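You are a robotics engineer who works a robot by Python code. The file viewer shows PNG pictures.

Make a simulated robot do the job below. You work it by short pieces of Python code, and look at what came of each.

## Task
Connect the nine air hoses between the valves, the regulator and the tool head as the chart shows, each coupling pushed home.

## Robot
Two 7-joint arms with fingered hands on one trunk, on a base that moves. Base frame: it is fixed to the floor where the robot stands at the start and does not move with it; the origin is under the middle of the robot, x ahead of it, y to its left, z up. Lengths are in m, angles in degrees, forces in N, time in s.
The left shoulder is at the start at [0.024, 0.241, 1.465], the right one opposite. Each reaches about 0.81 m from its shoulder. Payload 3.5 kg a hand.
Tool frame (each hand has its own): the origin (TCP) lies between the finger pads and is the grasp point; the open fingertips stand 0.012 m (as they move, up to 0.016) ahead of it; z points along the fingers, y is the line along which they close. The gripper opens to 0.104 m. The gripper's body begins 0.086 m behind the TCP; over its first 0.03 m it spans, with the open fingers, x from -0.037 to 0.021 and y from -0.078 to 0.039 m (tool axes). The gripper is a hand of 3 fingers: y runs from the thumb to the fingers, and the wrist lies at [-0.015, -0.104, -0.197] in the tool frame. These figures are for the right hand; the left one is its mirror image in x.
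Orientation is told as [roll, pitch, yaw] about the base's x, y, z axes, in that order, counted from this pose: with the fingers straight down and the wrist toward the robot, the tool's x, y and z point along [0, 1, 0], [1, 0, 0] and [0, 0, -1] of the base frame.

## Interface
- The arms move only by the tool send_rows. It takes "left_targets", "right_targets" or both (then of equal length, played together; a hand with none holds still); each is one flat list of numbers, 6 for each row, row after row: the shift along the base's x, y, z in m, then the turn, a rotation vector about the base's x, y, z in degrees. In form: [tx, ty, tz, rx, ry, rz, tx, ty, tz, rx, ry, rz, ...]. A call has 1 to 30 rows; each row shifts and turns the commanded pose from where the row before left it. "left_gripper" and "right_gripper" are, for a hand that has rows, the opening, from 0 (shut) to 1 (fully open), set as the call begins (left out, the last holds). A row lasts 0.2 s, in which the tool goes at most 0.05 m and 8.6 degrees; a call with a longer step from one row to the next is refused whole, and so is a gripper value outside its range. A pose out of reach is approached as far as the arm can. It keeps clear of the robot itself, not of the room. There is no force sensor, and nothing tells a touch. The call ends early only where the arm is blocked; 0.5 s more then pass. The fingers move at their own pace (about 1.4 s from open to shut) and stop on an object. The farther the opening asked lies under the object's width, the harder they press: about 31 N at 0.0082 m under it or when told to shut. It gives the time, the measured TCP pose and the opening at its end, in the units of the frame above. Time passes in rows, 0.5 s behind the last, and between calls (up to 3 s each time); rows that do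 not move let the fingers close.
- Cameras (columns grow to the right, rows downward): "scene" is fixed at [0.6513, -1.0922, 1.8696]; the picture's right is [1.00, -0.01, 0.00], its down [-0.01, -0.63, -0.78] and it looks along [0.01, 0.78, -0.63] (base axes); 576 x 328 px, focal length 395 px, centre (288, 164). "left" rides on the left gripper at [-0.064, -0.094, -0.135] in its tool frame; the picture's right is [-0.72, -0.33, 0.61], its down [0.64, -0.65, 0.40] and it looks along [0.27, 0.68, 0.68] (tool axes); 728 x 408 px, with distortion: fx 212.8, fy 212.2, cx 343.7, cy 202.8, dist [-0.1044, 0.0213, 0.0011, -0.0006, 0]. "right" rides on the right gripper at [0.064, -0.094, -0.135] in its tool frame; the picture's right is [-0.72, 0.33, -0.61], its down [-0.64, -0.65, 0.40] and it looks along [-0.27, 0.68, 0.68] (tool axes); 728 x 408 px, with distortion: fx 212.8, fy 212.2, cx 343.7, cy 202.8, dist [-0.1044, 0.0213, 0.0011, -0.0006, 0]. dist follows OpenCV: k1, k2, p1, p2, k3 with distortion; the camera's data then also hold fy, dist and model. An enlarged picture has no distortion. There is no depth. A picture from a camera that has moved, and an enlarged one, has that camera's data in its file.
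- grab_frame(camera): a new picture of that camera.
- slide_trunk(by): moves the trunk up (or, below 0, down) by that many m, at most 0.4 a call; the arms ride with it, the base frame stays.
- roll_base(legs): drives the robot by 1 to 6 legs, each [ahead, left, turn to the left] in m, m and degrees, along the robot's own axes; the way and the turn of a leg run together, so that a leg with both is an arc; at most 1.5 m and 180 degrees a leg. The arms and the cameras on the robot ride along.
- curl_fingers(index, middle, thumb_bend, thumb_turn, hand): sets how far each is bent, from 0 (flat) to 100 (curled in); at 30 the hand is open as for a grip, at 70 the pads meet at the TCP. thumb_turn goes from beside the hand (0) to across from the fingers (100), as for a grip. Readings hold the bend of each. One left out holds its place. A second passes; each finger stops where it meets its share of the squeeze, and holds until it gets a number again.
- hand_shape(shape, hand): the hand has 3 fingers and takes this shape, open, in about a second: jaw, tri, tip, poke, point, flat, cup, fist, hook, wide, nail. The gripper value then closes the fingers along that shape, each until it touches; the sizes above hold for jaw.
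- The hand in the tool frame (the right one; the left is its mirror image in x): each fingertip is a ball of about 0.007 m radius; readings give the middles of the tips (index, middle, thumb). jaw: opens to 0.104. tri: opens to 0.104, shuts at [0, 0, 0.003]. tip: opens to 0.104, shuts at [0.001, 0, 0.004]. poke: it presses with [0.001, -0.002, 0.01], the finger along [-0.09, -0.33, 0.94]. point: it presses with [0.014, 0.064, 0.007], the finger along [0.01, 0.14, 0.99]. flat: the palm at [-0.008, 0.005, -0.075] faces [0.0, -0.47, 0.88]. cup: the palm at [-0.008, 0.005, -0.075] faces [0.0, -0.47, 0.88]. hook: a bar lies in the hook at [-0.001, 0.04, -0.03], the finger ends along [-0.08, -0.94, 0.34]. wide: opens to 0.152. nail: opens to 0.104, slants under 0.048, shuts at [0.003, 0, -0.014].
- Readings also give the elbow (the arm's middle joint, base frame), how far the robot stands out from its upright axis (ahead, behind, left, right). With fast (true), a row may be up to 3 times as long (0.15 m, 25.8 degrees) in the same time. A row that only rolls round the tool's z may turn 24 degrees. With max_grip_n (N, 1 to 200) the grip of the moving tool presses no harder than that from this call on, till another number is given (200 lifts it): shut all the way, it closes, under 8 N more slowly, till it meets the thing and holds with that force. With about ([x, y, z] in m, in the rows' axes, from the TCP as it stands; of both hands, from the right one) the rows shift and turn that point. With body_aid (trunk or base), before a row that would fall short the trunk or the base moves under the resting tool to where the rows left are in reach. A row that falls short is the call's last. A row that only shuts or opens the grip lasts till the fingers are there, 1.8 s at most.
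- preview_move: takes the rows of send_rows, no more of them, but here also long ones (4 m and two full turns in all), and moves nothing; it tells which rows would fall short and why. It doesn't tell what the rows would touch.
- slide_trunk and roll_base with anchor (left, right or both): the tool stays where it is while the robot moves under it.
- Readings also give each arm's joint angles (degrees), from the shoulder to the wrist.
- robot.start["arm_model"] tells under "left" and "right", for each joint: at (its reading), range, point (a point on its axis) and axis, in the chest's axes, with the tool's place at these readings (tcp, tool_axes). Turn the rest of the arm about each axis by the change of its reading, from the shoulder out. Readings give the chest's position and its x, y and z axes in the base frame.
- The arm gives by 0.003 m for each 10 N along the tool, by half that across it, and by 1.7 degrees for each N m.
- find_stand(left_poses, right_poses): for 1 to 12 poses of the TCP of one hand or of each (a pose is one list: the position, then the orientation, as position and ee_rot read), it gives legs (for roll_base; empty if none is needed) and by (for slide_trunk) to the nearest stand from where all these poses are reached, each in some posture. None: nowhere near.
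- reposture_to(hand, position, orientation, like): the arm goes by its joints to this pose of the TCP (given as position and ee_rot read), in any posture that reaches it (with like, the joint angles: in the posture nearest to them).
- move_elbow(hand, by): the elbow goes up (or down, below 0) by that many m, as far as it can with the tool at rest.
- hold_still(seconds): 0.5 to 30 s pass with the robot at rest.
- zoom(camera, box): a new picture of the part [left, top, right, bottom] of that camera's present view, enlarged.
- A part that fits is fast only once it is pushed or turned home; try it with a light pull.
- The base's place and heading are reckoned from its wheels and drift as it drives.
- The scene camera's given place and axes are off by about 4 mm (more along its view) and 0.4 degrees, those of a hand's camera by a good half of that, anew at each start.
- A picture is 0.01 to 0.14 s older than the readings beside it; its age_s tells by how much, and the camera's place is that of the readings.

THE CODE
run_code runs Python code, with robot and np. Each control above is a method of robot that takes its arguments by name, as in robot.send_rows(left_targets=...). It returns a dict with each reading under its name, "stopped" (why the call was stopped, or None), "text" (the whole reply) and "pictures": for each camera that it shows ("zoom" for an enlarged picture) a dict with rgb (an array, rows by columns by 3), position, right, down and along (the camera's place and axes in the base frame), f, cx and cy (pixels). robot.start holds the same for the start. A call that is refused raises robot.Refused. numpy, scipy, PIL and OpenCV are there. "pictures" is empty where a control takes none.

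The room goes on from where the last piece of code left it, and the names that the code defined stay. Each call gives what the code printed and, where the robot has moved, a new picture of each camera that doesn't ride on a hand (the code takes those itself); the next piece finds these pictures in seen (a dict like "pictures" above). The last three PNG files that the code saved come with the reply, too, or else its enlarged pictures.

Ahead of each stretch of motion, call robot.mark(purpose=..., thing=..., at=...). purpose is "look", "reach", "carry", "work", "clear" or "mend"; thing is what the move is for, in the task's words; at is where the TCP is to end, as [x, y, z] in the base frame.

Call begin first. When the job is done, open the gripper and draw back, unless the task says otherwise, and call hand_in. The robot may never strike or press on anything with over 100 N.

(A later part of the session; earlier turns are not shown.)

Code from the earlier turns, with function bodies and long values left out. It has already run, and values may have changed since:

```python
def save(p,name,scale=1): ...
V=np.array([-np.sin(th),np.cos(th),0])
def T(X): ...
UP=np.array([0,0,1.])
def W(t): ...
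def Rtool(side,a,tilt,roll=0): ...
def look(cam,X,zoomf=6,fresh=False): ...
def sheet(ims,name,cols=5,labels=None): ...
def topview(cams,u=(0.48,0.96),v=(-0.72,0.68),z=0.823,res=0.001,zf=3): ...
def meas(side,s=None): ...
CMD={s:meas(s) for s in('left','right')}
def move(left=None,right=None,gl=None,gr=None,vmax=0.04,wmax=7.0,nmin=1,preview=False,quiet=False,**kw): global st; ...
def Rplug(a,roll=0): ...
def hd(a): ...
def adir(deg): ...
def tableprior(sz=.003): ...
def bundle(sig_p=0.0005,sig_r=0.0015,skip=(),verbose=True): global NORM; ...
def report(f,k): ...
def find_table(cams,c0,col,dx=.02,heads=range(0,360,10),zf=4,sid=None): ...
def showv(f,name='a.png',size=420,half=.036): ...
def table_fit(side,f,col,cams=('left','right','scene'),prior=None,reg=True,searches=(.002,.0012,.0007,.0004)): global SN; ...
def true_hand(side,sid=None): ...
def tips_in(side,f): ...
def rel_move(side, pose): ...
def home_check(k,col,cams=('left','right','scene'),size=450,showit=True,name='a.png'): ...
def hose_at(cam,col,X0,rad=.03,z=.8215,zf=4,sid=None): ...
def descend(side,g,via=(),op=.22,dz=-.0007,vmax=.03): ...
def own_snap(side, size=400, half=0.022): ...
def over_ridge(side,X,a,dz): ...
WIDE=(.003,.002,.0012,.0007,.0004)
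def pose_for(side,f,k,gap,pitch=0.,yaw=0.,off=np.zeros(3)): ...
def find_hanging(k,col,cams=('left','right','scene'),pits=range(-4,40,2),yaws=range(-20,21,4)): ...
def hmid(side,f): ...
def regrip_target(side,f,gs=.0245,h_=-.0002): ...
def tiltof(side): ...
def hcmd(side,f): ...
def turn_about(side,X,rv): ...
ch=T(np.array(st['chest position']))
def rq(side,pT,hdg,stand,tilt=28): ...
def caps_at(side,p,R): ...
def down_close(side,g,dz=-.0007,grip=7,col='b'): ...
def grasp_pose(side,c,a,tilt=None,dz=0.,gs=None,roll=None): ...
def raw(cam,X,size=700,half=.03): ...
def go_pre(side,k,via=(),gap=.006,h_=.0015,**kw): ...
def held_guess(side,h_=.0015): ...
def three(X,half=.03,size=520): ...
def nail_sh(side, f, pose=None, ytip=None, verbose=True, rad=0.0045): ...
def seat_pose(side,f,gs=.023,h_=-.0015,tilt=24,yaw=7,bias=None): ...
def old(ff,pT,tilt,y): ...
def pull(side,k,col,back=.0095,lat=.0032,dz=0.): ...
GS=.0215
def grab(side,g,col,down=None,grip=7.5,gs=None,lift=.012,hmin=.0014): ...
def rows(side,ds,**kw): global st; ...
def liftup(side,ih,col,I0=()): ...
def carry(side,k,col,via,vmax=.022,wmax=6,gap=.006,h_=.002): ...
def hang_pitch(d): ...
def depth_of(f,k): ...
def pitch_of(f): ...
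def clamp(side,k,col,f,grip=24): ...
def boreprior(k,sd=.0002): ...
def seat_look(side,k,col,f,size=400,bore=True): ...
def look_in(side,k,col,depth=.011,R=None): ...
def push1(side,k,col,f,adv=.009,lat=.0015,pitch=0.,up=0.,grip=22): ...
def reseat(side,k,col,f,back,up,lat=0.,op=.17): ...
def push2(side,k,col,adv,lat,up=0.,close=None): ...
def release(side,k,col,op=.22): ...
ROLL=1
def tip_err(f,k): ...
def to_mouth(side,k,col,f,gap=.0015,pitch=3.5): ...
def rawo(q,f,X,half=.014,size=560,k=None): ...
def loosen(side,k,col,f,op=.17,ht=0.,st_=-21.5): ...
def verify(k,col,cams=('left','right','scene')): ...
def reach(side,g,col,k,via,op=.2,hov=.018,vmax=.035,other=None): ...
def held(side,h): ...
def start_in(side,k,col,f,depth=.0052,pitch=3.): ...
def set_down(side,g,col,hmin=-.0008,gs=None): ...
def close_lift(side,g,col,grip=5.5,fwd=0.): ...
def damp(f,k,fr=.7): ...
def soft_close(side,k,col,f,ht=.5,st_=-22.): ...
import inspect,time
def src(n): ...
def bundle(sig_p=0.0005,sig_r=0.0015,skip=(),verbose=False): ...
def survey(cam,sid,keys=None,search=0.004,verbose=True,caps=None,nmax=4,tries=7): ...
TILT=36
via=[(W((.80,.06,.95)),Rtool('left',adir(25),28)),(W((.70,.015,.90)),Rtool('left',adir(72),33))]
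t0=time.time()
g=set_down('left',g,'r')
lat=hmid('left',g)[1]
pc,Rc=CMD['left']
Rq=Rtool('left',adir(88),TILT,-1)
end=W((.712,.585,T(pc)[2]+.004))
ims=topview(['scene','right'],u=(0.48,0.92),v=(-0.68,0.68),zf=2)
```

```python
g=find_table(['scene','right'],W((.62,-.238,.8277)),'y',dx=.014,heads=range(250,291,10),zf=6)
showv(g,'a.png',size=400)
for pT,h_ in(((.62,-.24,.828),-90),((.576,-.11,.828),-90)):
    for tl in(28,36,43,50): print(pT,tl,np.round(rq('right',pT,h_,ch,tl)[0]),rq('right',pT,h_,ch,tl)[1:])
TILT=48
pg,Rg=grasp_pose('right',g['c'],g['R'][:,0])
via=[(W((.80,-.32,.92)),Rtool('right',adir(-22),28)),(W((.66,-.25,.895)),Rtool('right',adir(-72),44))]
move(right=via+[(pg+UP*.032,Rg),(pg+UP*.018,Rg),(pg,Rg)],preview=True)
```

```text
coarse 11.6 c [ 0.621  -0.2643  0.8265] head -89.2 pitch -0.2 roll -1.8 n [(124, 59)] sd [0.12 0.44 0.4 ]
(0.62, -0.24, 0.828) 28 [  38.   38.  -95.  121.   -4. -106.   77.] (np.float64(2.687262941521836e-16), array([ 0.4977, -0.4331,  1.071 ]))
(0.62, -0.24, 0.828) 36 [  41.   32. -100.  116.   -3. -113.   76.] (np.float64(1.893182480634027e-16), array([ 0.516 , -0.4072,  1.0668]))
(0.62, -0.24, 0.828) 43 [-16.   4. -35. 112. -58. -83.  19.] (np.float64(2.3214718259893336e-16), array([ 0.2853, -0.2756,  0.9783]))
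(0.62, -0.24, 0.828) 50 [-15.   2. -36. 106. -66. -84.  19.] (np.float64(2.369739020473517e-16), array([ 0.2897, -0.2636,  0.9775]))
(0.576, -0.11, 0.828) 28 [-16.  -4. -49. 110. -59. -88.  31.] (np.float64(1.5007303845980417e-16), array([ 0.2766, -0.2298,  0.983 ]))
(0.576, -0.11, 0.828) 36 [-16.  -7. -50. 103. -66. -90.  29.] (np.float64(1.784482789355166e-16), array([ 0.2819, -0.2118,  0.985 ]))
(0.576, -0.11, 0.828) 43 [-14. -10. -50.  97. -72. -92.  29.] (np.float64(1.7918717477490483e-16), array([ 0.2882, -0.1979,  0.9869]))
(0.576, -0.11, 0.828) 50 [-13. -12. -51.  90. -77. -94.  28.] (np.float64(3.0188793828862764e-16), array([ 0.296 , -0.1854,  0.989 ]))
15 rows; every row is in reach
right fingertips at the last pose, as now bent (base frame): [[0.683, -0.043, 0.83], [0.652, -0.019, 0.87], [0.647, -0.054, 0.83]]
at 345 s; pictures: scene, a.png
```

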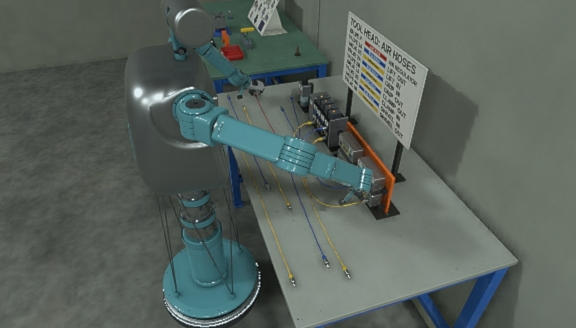

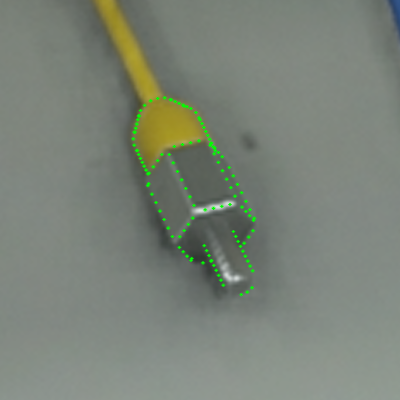

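```python
pc,Rc=CMD['left']
move(left=[(pc+V*.012-UP*.0055,Rc)],vmax=.008)
pc,Rc=CMD['left']
VL=(W((.835,.095,.955)),Rtool('left',NORM,25))
robot.mark(purpose='clear',thing='red hose',at=[float(x) for x in VL[0]])
move(left=[(pc,Rc)],gl=.22,max_grip_n=200,quiet=True)
TILT=45
via=[(W((.80,-.32,.92)),Rtool('right',adir(-22),28)),(W((.66,-.25,.895)),Rtool('right',adir(-72),42))]
other=[(pc+UP*.03,Rc),(W((.73,.48,.93)),Rtool('left',adir(65),32)),(W((.80,.2,.96)),Rtool('left',adir(15),26)),VL]
t0=time.time()
g=reach('right',g,'y','CLAMP_IN',via,op=.22,other=other,vmax=.04)
print(time.time()-t0)
```

```text
l T [0.7088 0.5983 0.8333] err mm [-3.2  1.3 -0.5] deg [-0.  -0.1  0.1] gap 0.0039 idx [-0.7 11.   4.8] thb [ -0.2 -12.4   2.7] elb [0.42 0.49 1.21] q [  64   76 -110   83   -5  -33   75]
l T [0.8335 0.097  0.9534] err mm [-1.5  2.  -1.6] deg [0.   0.2  0.03] gap 0.022 idx [-0.3 18.3  3.9] thb [  0.9 -19.1   3.6] elb [0.58 0.39 1.23] q [  88   41 -107   92   98  -27  -56]
r T [ 0.6213 -0.241   0.8509] err mm [ 0.2 -1.2  1.5] deg [-0.3  -0.2  -0.42] gap 0.0227 idx [ 0.6 18.4  3.7] thb [ -0.3 -20.1   3. ] elb [ 0.62 -0.31  1.16] q [  76   12 -135  115   33 -114  108]
c [ 0.62   -0.2645  0.8277] head -89.7 pitch 0.7 roll -1.6 n [(107, 43), (95, 46), (125, 33)] sd [0.06 0.07 0.08] [array([-21.1,  20.2,  20.9]), array([-20.9, -18.3,  21.2])]
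[-21.5   0.9  19.5] [-20.5   1.3  20.8]
22.44035315513611
at 351 s; pictures: scene, a.png
```

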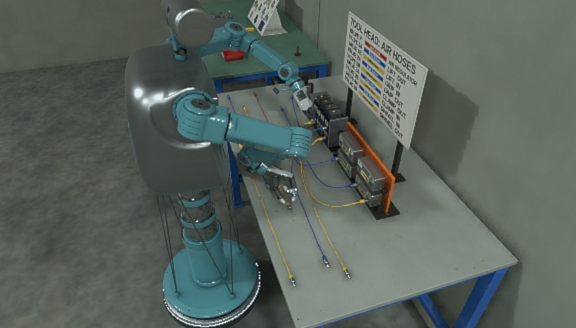

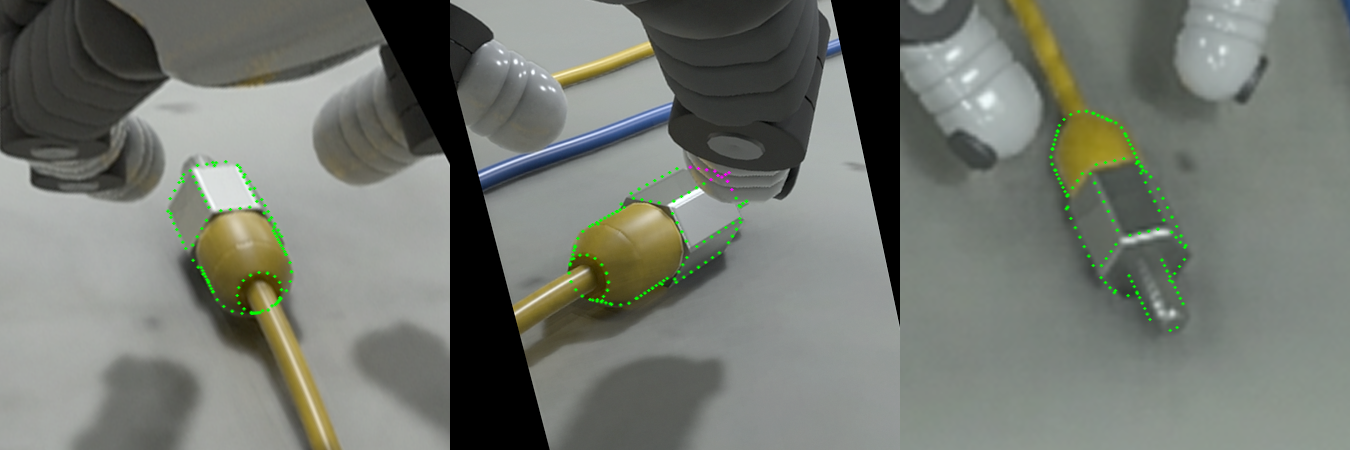

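```python
def pick(side,g,col,tol=1.5):
    g=set_down(side,g,col)
    a=hmid(side,g); b=hcmd(side,g)
    if abs(a[1])>tol or abs(a[0]+21.5)>2.2:
        Rp=Rplug(adir(hd(g['R'][:,0]))); d=Rp@np.array([-21.5-a[0] if abs(a[0]+21.5)>2.2 else 0,-a[1]*.8 if abs(a[1])>tol else 0,0])/1000
        print('trim',(T(d)*1000).round(1)); rows(side,[d])
    h=close_lift(side,g,col); ok=held(side,h); return h,ok
t0=time.time()
h,ok=pick('right',g,'y'); print(ok,time.time()-t0)
```

```text
shift [ -1.2   0.7 -21.6]
r T [ 0.6206 -0.2382  0.8312] err mm [0.7 0.9 3.4] deg [-0.5  -0.4  -0.29] gap 0.0227 idx [ 0.6 18.4  3.7] thb [ -2.  -20.1   3.2] elb [ 0.61 -0.31  1.14] q [  72   12 -134  110   31 -113  107]
c [ 0.6205 -0.265   0.8273] head -90.5 pitch 0.1 roll -1.9 n [(62, 26), (71, 32), (125, 46)] sd [0.1  0.08 0.13] [array([-24.9,  18.6,   2. ]), array([-23.1, -19.9,   3.2])]
open [-22.9  -1.2  -1.8] [-24.3  -0.3   1.9]
trim [-0.  -2.8  0. ]
r T [ 0.6209 -0.2401  0.83  ] err mm [0.9 1.7 2.2] deg [-0.4  -0.1  -0.29] gap 0.0231 idx [ 0.6 18.4  3.7] thb [ -1.7 -19.1   2.4] elb [ 0.61 -0.31  1.14] q [  72   12 -134  111   31 -113  107]
r T [ 0.6216 -0.2416  0.8313] err mm [1.7 0.2 3. ] deg [-0.6  -0.6  -0.29] gap 0.0013 idx [ 0.3 10.4  6.5] thb [ -0.5 -12.5   3. ] elb [ 0.61 -0.31  1.14] q [  72   12 -135  111   31 -113  107]
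r T [ 0.6212 -0.2409  0.8444] err mm [1.2 1.  0.1] deg [-0.2  -0.3  -0.18] gap 0.0033 idx [ 1.  10.   5.8] thb [ -1.6 -12.6   3.6] elb [ 0.61 -0.32  1.15] q [  74   13 -133  114   32 -115  107]
c [ 0.6192 -0.2656  0.8397] head -89.6 pitch 0.6 roll -3.0 n [(51, 22), (47, 21), (105, 36)] sd [0.08 0.09 0.14] [array([-21.3,  13. ,   1.3]), array([-21.1,  -9.6,   4.1])]
[-22.1   2.5   3.2]
tips apart 22.9
True 42.978545904159546
at 356 s; pictures: scene, a.png
```

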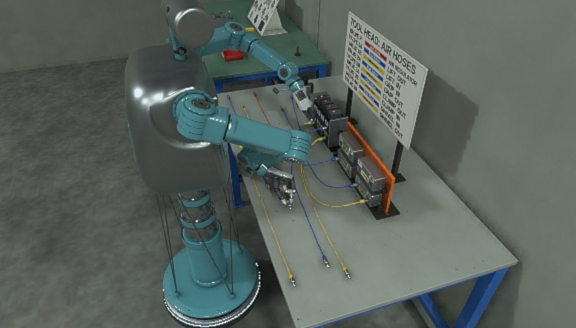

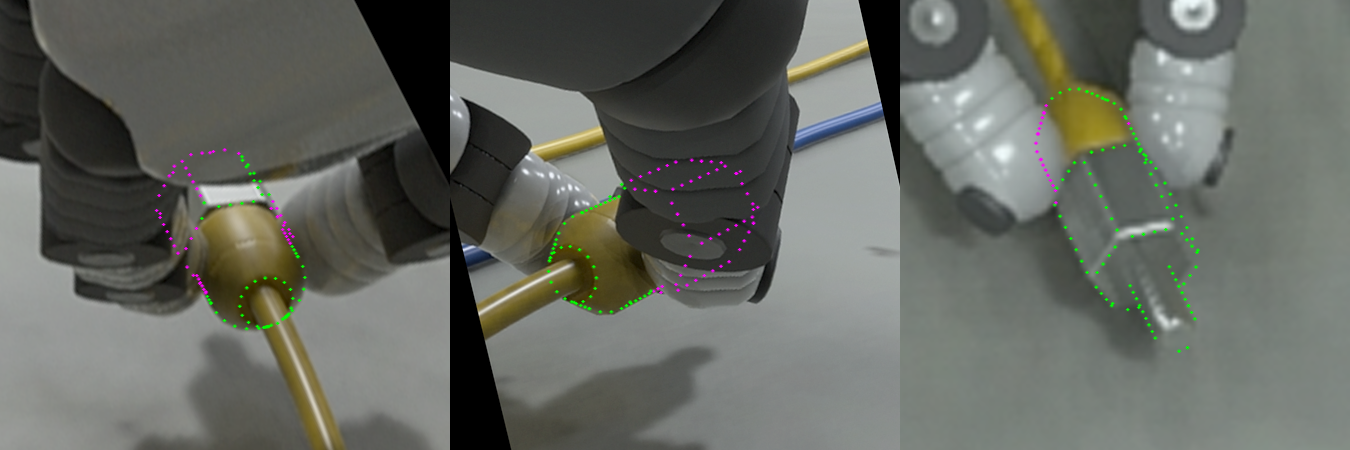

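```python
def rv(side,uvz,heading,tilt=None): return (W(uvz),Rtool(side,adir(heading),tilt or TILT,ROLL*(1 if side=='right' else -1)))
t0=time.time()
via=[rv('right',(.64,-.228,.866),-76),rv('right',(.71,-.195,.874),-42),rv('right',(.79,-.175,.872),-10)]
f=carry('right','CLAMP_IN','y',via,vmax=.016,wmax=5.5,h_=.002); print(held('right',None),time.time()-t0)
```

```text
r T [ 0.853  -0.1702  0.8635] err mm [ 1.9 -0.6 -0.1] deg [ 0.1  -0.2  -0.17] gap 0.0025 idx [ 1.  10.   5.8] thb [  0.3 -12.6   3.2] elb [ 0.58 -0.44  1.19] q [  78   39 -118   87  -34   -9   57]
CLAMP_IN: tip gap 3.9 lateral -1.75 up -1.11 (sd 0.15 0.09) yaw -2.3 pitch 1.1 n [(59, 46), (47, 32), (63, 33)]
[-21.8   0.4   3.5] [-23.6   0.3   3.9]
nail offset (x,z) -0.4 1.0 score 421 -> pad s -21.6 h 2.7
tips apart 22.8
True 36.75775074958801
at 361 s; pictures: scene, a.png
```

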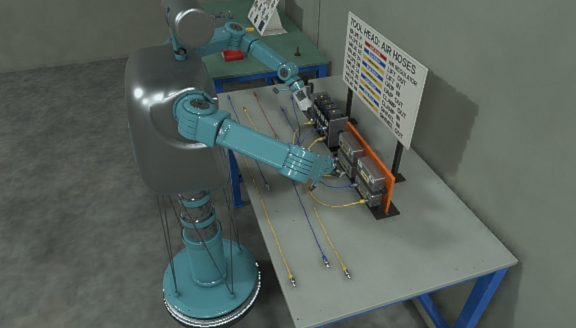

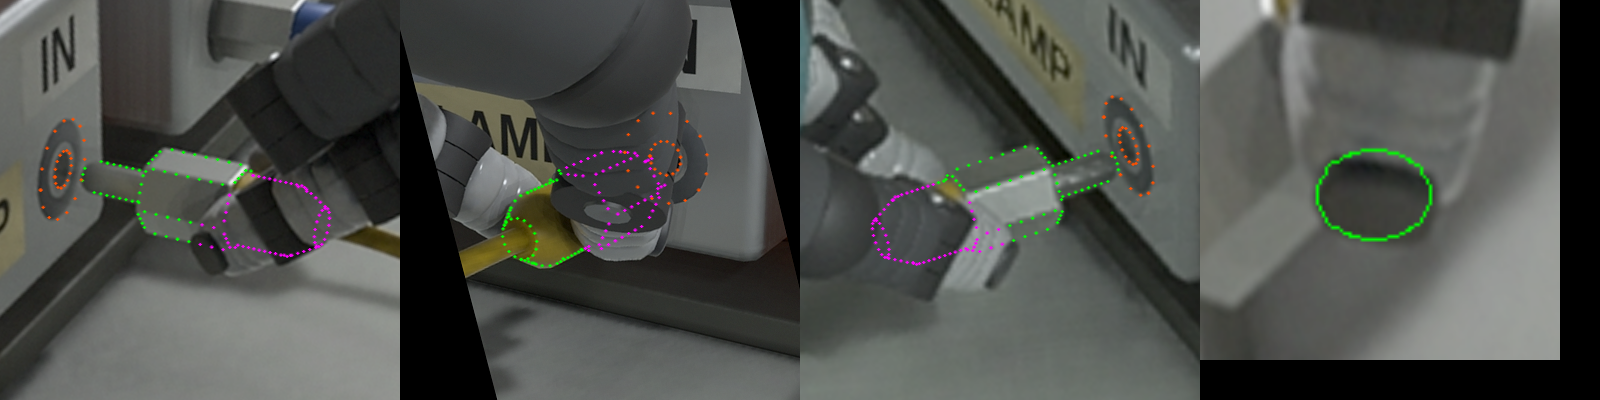

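```python
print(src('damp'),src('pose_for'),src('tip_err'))
def enter(side,k,col,f):
    f=to_mouth(side,k,col,f,gap=.0012,pitch=3); e=tip_err(f,k); print('err',e)
    if np.hypot(e[1],e[2])>1.9 or not held(side,None): print('HOLD'); return f
    f=start_in(side,k,col,damp(f,k,.75),depth=.0035,pitch=3); return f
t0=time.time()
f=enter('right','CLAMP_IN','y',f); print(depth_of(f,'CLAMP_IN'),time.time()-t0)
```

```text
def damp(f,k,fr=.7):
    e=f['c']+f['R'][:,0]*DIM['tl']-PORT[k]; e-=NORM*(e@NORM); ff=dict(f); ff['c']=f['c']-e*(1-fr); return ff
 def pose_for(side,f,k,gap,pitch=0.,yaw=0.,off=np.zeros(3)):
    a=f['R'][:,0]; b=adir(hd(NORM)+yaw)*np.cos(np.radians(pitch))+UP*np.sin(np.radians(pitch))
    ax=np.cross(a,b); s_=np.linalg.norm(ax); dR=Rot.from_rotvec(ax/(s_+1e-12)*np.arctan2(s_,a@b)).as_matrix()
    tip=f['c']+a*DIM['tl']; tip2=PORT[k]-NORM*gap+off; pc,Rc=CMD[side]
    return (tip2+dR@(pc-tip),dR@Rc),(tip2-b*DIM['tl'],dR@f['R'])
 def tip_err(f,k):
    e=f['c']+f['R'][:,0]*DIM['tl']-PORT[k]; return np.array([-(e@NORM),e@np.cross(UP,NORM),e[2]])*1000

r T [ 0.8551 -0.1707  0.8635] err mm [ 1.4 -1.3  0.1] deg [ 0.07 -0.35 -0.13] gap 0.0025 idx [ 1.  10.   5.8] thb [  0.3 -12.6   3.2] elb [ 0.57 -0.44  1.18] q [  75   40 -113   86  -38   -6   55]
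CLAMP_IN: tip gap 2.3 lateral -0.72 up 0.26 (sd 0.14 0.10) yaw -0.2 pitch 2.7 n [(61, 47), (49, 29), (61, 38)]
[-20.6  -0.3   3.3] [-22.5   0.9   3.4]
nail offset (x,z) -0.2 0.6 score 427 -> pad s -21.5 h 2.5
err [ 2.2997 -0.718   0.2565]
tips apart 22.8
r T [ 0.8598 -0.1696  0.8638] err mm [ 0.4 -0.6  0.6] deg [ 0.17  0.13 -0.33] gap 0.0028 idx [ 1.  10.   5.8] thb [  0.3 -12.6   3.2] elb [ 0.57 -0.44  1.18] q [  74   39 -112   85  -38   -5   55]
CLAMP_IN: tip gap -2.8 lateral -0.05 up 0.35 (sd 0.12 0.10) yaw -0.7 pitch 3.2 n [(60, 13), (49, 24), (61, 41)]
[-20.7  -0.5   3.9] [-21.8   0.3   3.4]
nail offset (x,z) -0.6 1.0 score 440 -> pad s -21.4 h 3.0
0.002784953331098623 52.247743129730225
at 362 s; pictures: scene, a.png
```

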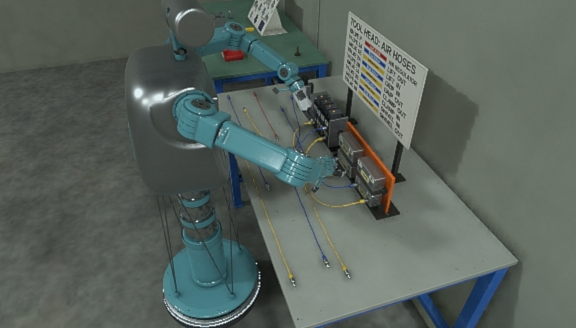

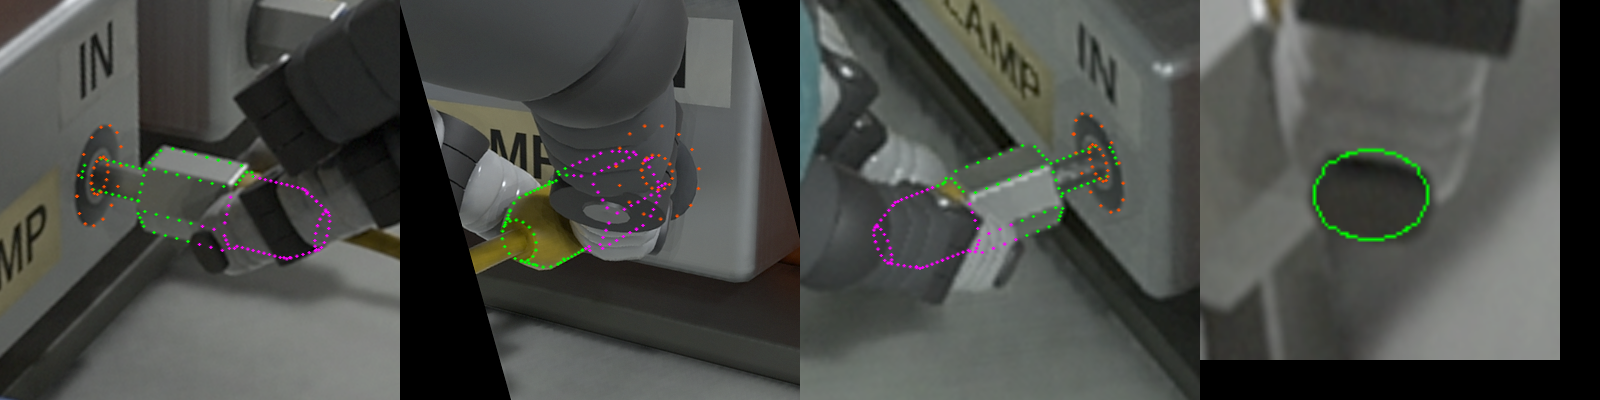

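```python
t0=time.time()
f=loosen('right','CLAMP_IN','y',f,ht=.4); print(depth_of(f,'CLAMP_IN'),f['nail'],time.time()-t0)
```

```text
r T [ 0.8619 -0.1701  0.8591] err mm [ 0.5 -0.9  1.3] deg [-0.06 -0.35 -0.47] gap 0.0169 idx [ 0.3 15.6  3.5] thb [  0.2 -16.7   2.8] elb [ 0.6  -0.42  1.2 ] q [  81   34 -118   74  -31   15   62]
CLAMP_IN: tip gap -2.5 lateral 0.24 up 0.03 (sd 0.11 0.09) yaw -0.7 pitch 13.1 n [(67, 50), (57, 40), (27, 18)]
[-20.   -0.7   4. ] [-20.4   0.    3.6]
nail offset (x,z) -2.2 1.2 score 384 -> pad s -20.5 h 4.5
0.0024729287193739663 [-20.4804  21.7952   4.4574] 24.47934365272522
at 365 s; pictures: scene, a.png
```

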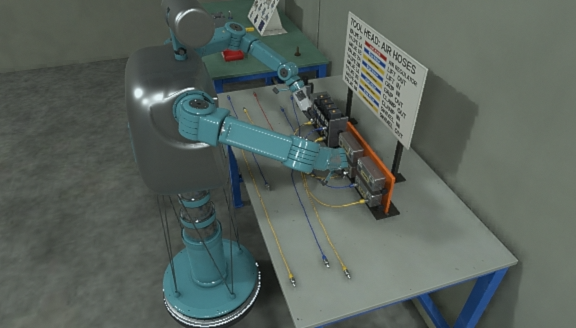

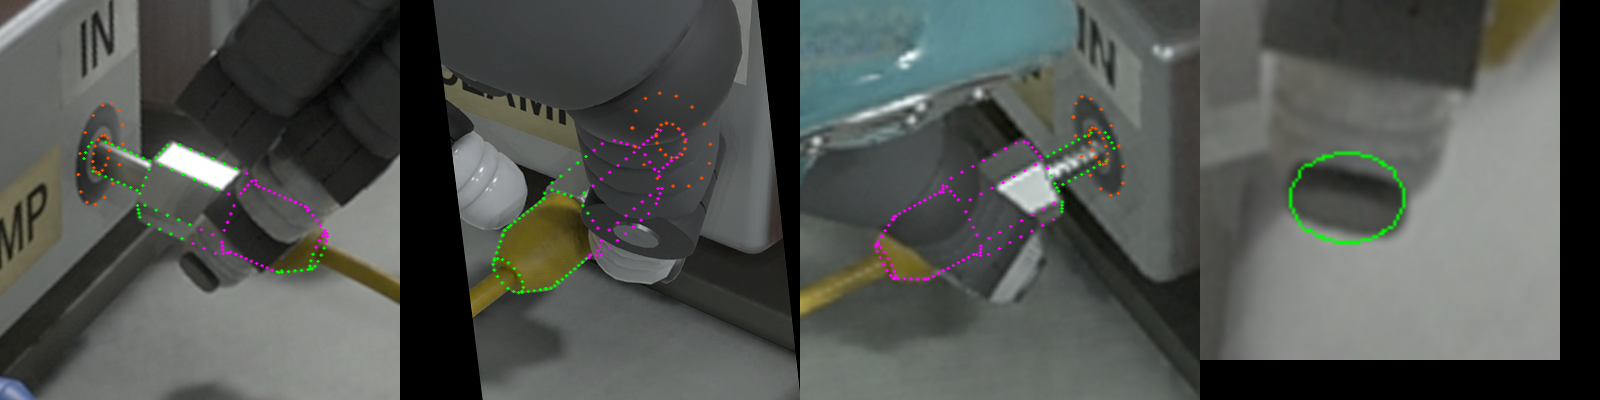

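```python
t0=time.time()
f=soft_close('right','CLAMP_IN','y',f,ht=.4); print(depth_of(f,'CLAMP_IN'),f['nail'],f.get('bad'),time.time()-t0)
```

```text
shift [-0.6  0.  -4.3]
r T [ 0.863  -0.1705  0.8533] err mm [ 2.2 -1.4 -0.2] deg [ 0.09  0.07 -0.37] gap 0.0169 idx [ 0.3 15.6  3.5] thb [  0.2 -16.7   2.8] elb [ 0.6  -0.41  1.19] q [  80   33 -117   72  -31   16   61]
CLAMP_IN: tip gap -2.2 lateral 0.04 up 0.15 (sd 0.12 0.10) yaw -1.4 pitch 13.7 n [(52, 39), (63, 39), (28, 12)]
[-20.4  -1.   -1.4] [-21.8  -0.2  -0.3]
nail offset (x,z) -1.8 0.4 score 460 -> pad s -21.5 h -0.5
r T [ 0.8628 -0.1705  0.8535] err mm [ 1.9 -1.4 -0. ] deg [ 0.09  0.07 -0.37] gap 0.0053 idx [ 0.8 10.6  5.2] thb [  0.5 -12.9   3. ] elb [ 0.6  -0.41  1.19] q [  80   33 -117   72  -31   16   61]
CLAMP_IN: tip gap -2.3 lateral 0.13 up 0.12 (sd 0.12 0.10) yaw -0.3 pitch 11.8 n [(55, 40), (49, 30), (33, 16)]
[-20.5  -0.5  -2.3] [-21.8   0.4  -1.4]
nail offset (x,z) -1.2 0.0 score 438 -> pad s -21.3 h -1.4
0.002257929557459305 [-21.3112  16.5149  -1.4444] None 49.212398052215576
at 367 s; pictures: scene, a.png
```

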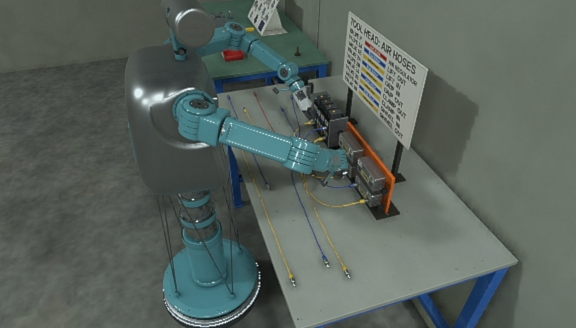

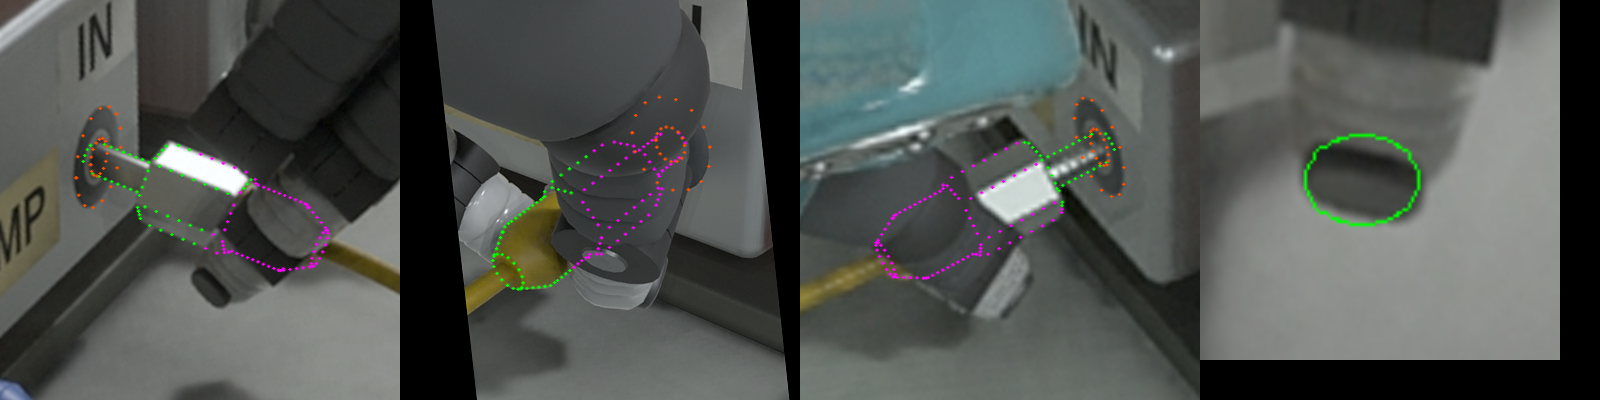

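```python
t0=time.time()
f=push1('right','CLAMP_IN','y',f,adv=.012); print(depth_of(f,'CLAMP_IN'),f['nail'],time.time()-t0)
```

```text
r T [ 0.8722 -0.1709  0.8611] err mm [-0.2 -0.  -0.1] deg [-0.04 -0.17 -0.36] gap 0.0002 idx [2.6 0.7 2.9] thb [ 0.7 -7.9  2.1] elb [ 0.62 -0.38  1.2 ] q [  82   26 -118   58  -26   33   67]
CLAMP_IN: tip gap -3.8 lateral 0.10 up 0.06 (sd 0.28 0.24) yaw 0.0 pitch 2.8 n [(87, 16), (39, 0), (21, 0)]
[-12.3  -0.3  -1. ] [-11.4  -1.1  -0.1]
nail offset (x,z) -0.4 -2.4 score 384 -> pad s -13.4 h 2.0
0.003833272871997501 [-13.355    6.328    1.9994] 46.49730110168457
at 370 s; pictures: scene, a.png
```

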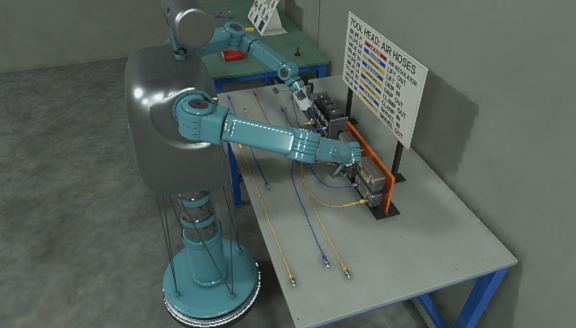

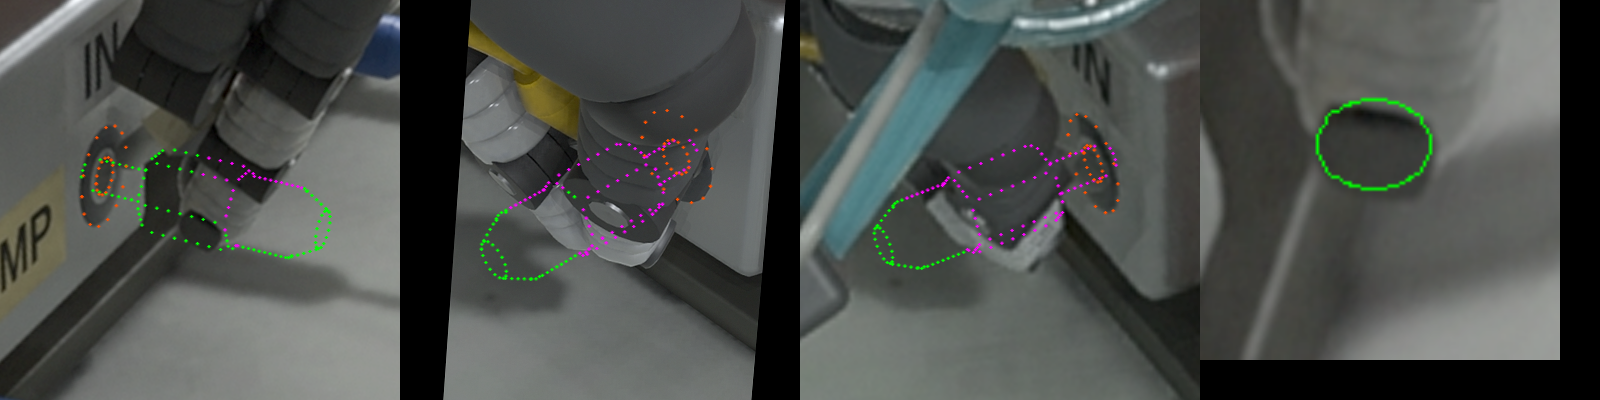

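```python
X=meas('right')[0]+UP*.015-NORM*.012
sheet([raw('left',X,half=.05,size=560),raw('scene',X,half=.05,size=560)],'a.png',2)
p=look('right',X,2.5); save(p,'b.png',1.5)
```

```text
at 370 s; pictures: a.png, b.png
```

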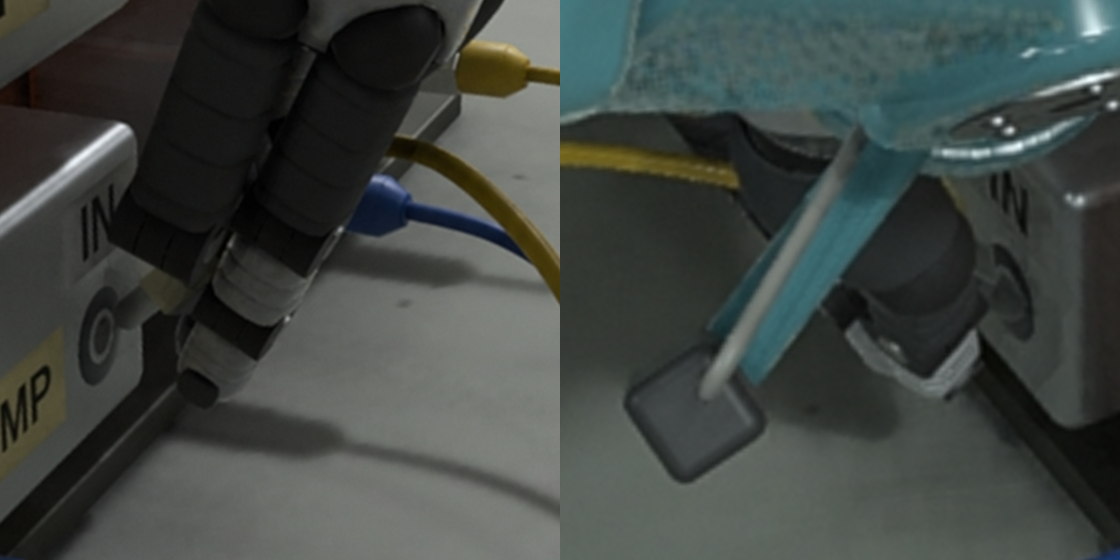

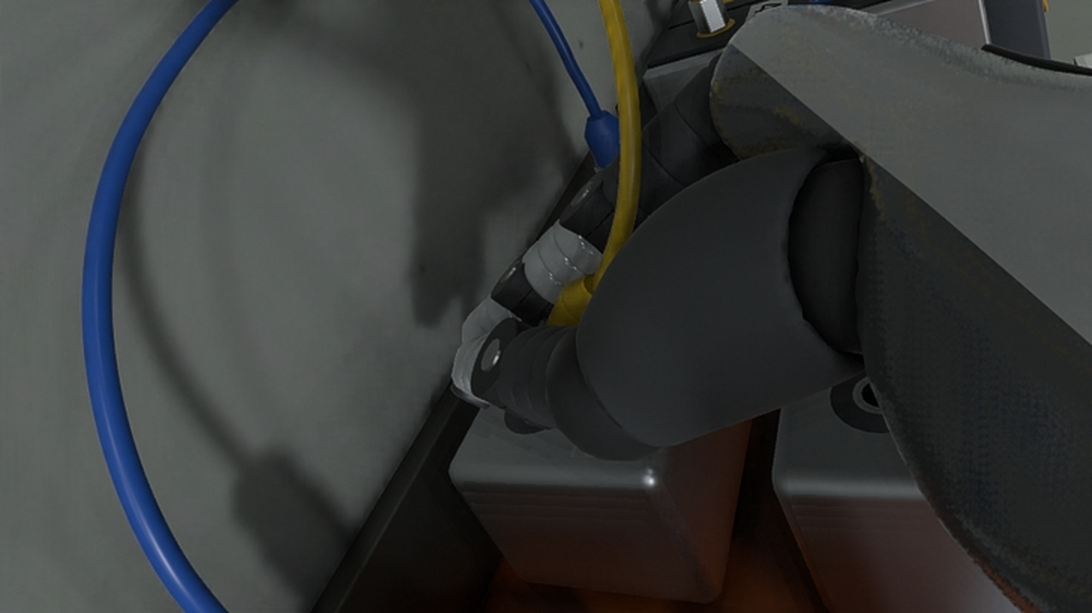

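```python
TILT=44
pc,Rc=CMD['right']
pg,Rg=grasp_pose('right',W((.835,-.168,.8277)),adir(-8))
robot.mark(purpose='mend',thing='yellow hose coupling for CLAMP IN',at=[float(x) for x in pg])
move(right=[(pc-NORM*.022,Rtool('right',adir(-2),30)),(pg+UP*.012+NORM*.006,Rg),(pg+UP*.002,Rg)],vmax=.010,wmax=4)
rows('right',[np.zeros(3)]*3,right_gripper=.24,max_grip_n=200)
X=meas('right')[0]
sheet(three(X,half=.045),'a.png',3)
```

```text
r T [ 0.8136 -0.1629  0.8345] err mm [2.5 1.3 0.8] deg [ 0.16 -0.32 -0.11] gap 0.0002 idx [2.6 0.7 2.9] thb [-3.  -7.3  5. ] elb [ 0.59 -0.42  1.19] q [  79   35 -128   94  -34  -28   66]
r T [ 0.8137 -0.1628  0.8345] err mm [2.5 1.4 0.8] deg [ 0.17 -0.23 -0.1 ] gap 0.0271 idx [-0.3 18.4  4.5] thb [ -0.3 -19.9   3.2] elb [ 0.59 -0.42  1.19] q [  79   35 -128   94  -34  -28   66]
at 374 s; pictures: scene, a.png
```

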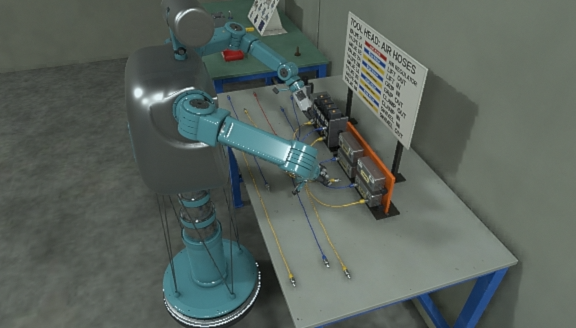

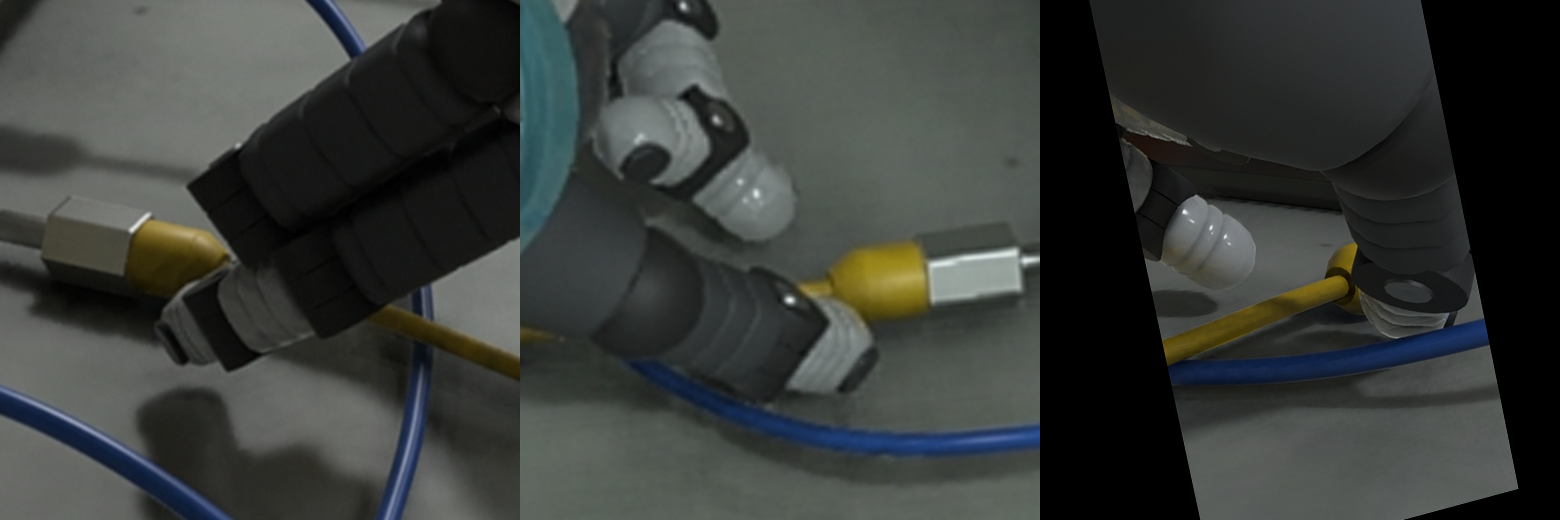

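```python
g=find_table(['left','scene','right'],W((.829,-.171,.8277)),'y',dx=.012,heads=list(range(-50,31,10)),zf=6)
g=table_fit('right',g,'y',prior=tableprior(.0012)); print(hcmd('right',g),hmid('right',g)); showv(g,'a.png',size=450)
```

```text
coarse 23.4 c [ 0.8542 -0.1713  0.8253] head -8.3 pitch -3.1 roll -1.0 n [(94, 16), (106, 63), (33, 5)] sd [0.09 0.15 0.11]
c [ 0.8537 -0.1733  0.827 ] head -9.8 pitch -2.2 roll -1.2 n [(93, 68), (27, 14), (106, 66)] sd [0.06 0.08 0.06] [array([-38.4,  22. ,   2.7]), array([-38.1, -16.3,   2.9])]
[-40.9   1.1   2.7] [-38.5   3.1   2.6]
at 374 s; pictures: a.png
```

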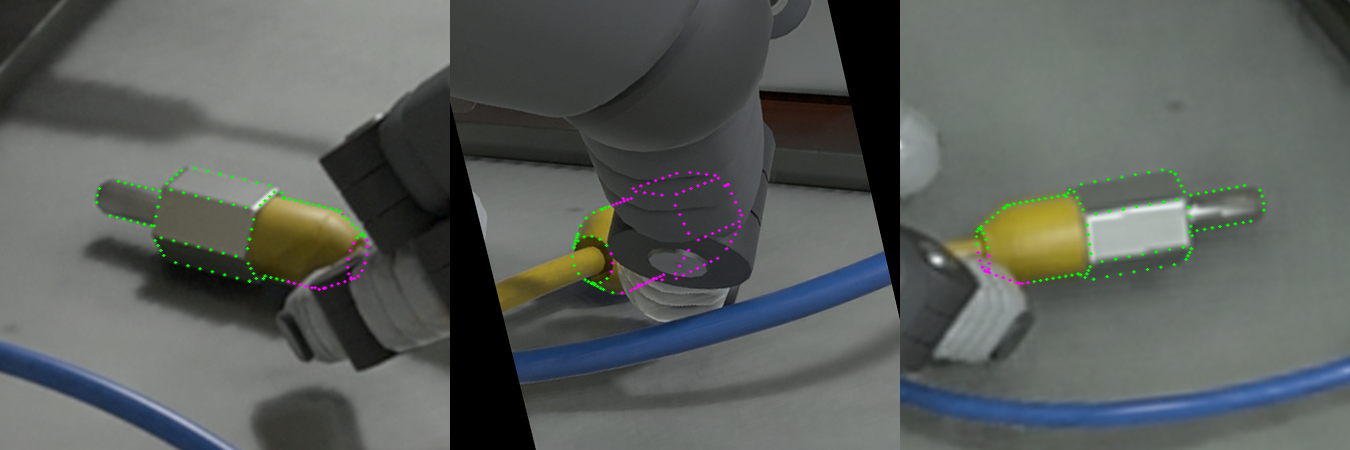

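```python
robot.mark(purpose='mend',thing='yellow hose coupling for CLAMP IN',at=[float(x) for x in g['c']-g['R'][:,0]*GS])
t0=time.time()
h,ok=pick('right',g,'y'); print(ok,time.time()-t0)
```

```text
shift [16.2 -6.  -4.3]
r T [ 0.8286 -0.1713  0.8314] err mm [ 1.2 -1.2  2. ] deg [-0.15 -0.28  0.03] gap 0.0272 idx [-0.3 18.4  4.5] thb [ -1.2 -19.7   2.8] elb [ 0.59 -0.43  1.18] q [  76   36 -124   90  -31  -25   62]
c [ 0.8535 -0.1732  0.8269] head -10.3 pitch -1.4 roll 0.1 n [(49, 25), (79, 37), (86, 49)] sd [0.09 0.08 0.06] [array([-21.7,  15.9,   1.7]), array([-22. , -22.3,   2.9])]
open [-23.5  -2.3  -0.5] [-22.3  -3.    1.7]
trim [0.4 2.4 0. ]
r T [ 0.8276 -0.1679  0.83  ] err mm [-0.3 -0.2  0.6] deg [-0.05 -0.3   0.03] gap 0.0193 idx [ 0.4 13.5  3.2] thb [ -1.4 -15.1   2.2] elb [ 0.59 -0.42  1.18] q [  76   35 -124   90  -31  -25   62]
r T [ 0.8282 -0.1669  0.83  ] err mm [0.4 0.9 0.1] deg [-0.03 -0.2   0.03] gap 0.0107 idx [ 1.5 11.4  3.6] thb [  0.  -11.5   3.4] elb [ 0.59 -0.43  1.18] q [  76   35 -124   90  -30  -25   62]
r T [ 0.8295 -0.1681  0.8465] err mm [ 1.7 -0.4  0.6] deg [-0.13 -0.18  0.03] gap 0.0116 idx [ 1.5 11.4  3.6] thb [  0.  -11.5   3.4] elb [ 0.59 -0.43  1.19] q [  79   36 -126   93  -27  -26   60]
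c [ 0.855  -0.1727  0.8416] head -11.4 pitch -0.8 roll -0.9 n [(54, 37), (41, 19), (77, 43)] sd [0.11 0.09 0.06] [array([-25. ,  10.5,   0.1]), array([-23.5, -12.4,   1. ])]
[-23.5  -1.4   0.9]
tips apart 22.9
True 74.23939776420593
at 379 s; pictures: scene, a.png
```

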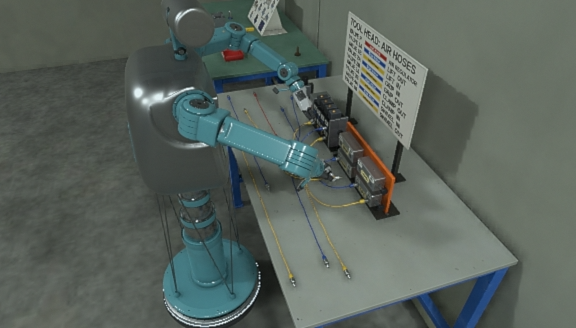

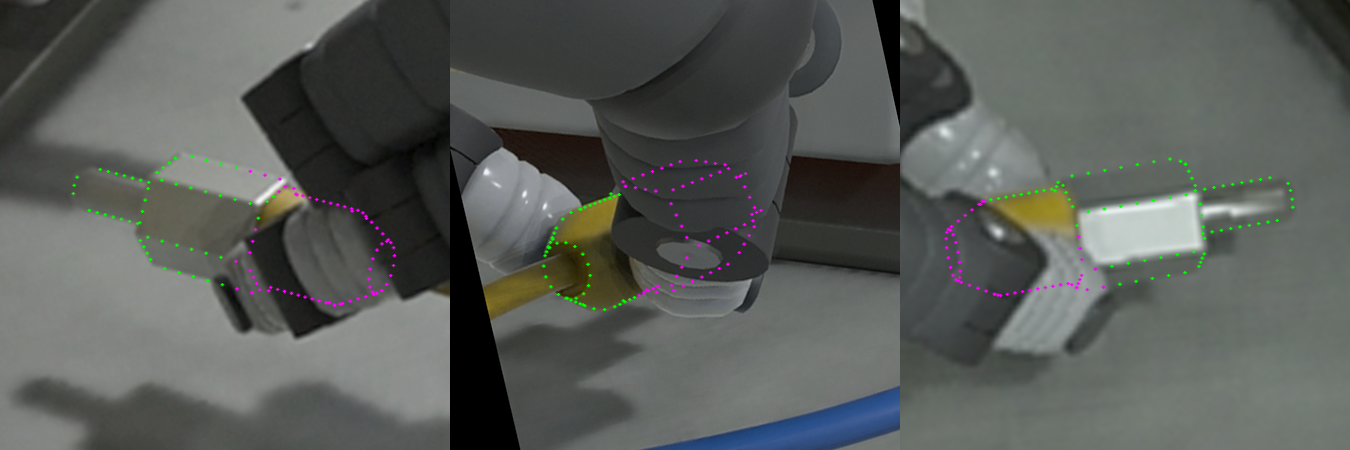

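```python
t0=time.time()
f=carry('right','CLAMP_IN','y',[],vmax=.008,wmax=3.5,gap=.0075,h_=.0008); print(held('right',None),time.time()-t0)
e=tip_err(f,'CLAMP_IN')
if held('right',None) and np.hypot(e[1],e[2])<4 and e[0]>2:
    f=enter('right','CLAMP_IN','y',f); print(depth_of(f,'CLAMP_IN'),time.time()-t0)
```

```text
r T [ 0.8507 -0.1706  0.8616] err mm [ 1.  -1.  -0.8] deg [ 0.1  -0.   -0.47] gap 0.0117 idx [ 1.5 11.4  3.6] thb [ -0.3 -12.3   2. ] elb [ 0.59 -0.44  1.19] q [  79   38 -119   87  -35   -9   60]
CLAMP_IN: tip gap 5.1 lateral -1.09 up -1.64 (sd 0.16 0.10) yaw -3.6 pitch -1.6 n [(67, 31), (44, 28), (68, 30)]
[-22.9  -2.    0.3] [-24.   -1.3   1.4]
nail offset (x,z) -3.0 0.8 score 365 -> pad s -21.5 h 1.5
tips apart 23.8
True 28.55501127243042
tips apart 23.8
r T [ 0.8559 -0.1721  0.861 ] err mm [ 2.6 -1.1  0.2] deg [ 0.13  0.08 -0.35] gap 0.0117 idx [ 1.5 11.4  3.6] thb [ -0.3 -12.3   2. ] elb [ 0.57 -0.45  1.17] q [  71   41 -109   85  -44   -5   56]
CLAMP_IN: tip gap -0.2 lateral -0.34 up 0.69 (sd 0.15 0.10) yaw 0.6 pitch 3.8 n [(70, 35), (44, 26), (68, 43)]
[-22.3  -0.6   1.2] [-25.4  -0.6   1.3]
nail offset (x,z) -1.6 -0.2 score 367 -> pad s -23.0 h 1.9
err [-0.2276 -0.3439  0.6905]
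tips apart 23.8
r T [ 0.8577 -0.1704  0.8624] err mm [ 1.1 -0.1  1.3] deg [ 0.27 -0.29 -0.3 ] gap 0.0117 idx [ 1.5 11.4  3.6] thb [ -0.3 -12.3   2. ] elb [ 0.57 -0.44  1.17] q [  72   40 -110   85  -43   -5   57]
CLAMP_IN: tip gap -2.1 lateral 0.09 up 0.18 (sd 0.12 0.09) yaw 0.4 pitch 1.8 n [(68, 33), (42, 26), (67, 42)]
[-22.8  -0.2   0.9] [-24.   -0.5   0.6]
nail offset (x,z) -1.8 0.2 score 400 -> pad s -22.6 h 2.4
0.00208598746227055 100.34029698371887
at 382 s; pictures: scene, a.png
```

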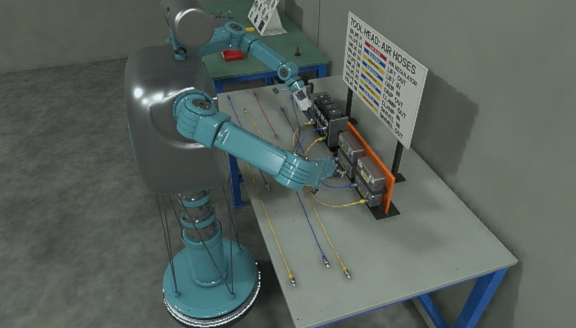

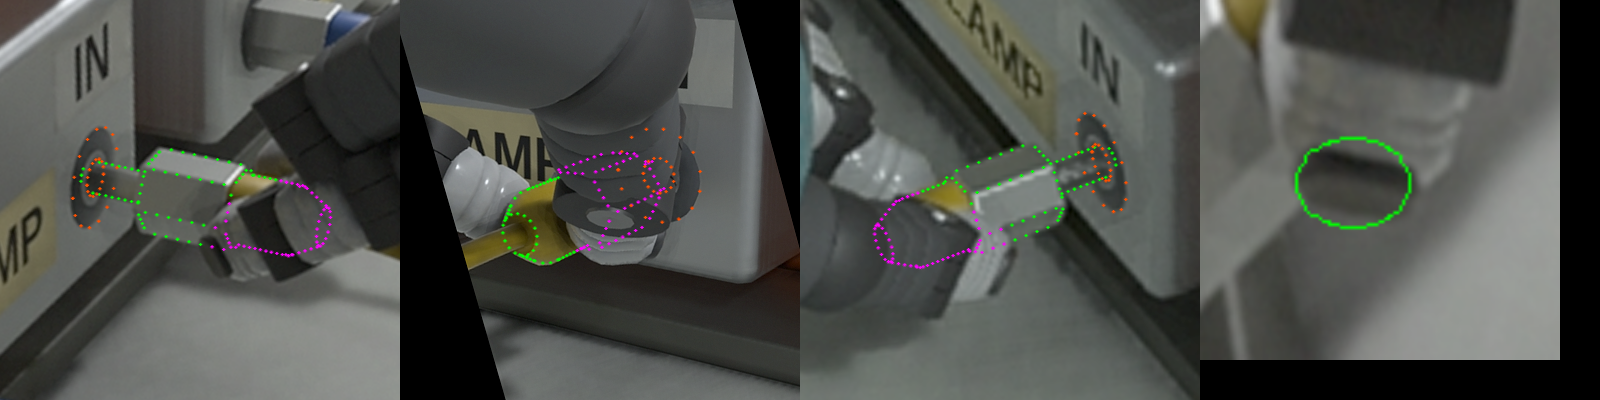

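```python
def feed(side,k,col,f,steps,lat=.18,dep=None):
    m=1 if side=='right' else -1
    for adv,grip in steps:
        n=max(1,int(np.ceil(adv/.0022))); d=(NORM-V*lat*m)*adv/n
        rows(side,[d]*n,**{side+'_gripper':0.},max_grip_n=grip)
    return look_in(side,k,col,dep or .008)
t0=time.time()
f=feed('right','CLAMP_IN','y',f,[(.002,6),(.0022,11)],lat=0,dep=.006); print(depth_of(f,'CLAMP_IN'),time.time()-t0)
```

```text
r T [ 0.8597 -0.1698  0.8622] err mm [1.2 0.5 1.1] deg [ 0.27 -0.29 -0.3 ] gap 0.0118 idx [ 1.5 11.4  3.6] thb [ -0.3 -12.3   2. ] elb [ 0.57 -0.45  1.17] q [  72   40 -109   84  -43   -5   57]
r T [ 0.8623 -0.1708  0.8598] err mm [ 1.6 -0.5 -1.3] deg [ 0.27 -0.29 -0.3 ] gap 0.0112 idx [ 1.5 10.8  4.5] thb [ -0.3 -12.3   2. ] elb [ 0.57 -0.44  1.17] q [  71   40 -108   84  -43   -4   57]
CLAMP_IN: tip gap -3.1 lateral 0.28 up -0.13 (sd 0.12 0.10) yaw 2.7 pitch 4.0 n [(55, 16), (46, 14), (62, 45)]
[-18.4   1.5  -0.5] [-20.8   0.7   2.2]
nail offset (x,z) -2.6 -2.0 score 372 -> pad s -19.2 h 3.4
0.003099960634773081 38.84528565406799
at 383 s; pictures: scene, a.png
```

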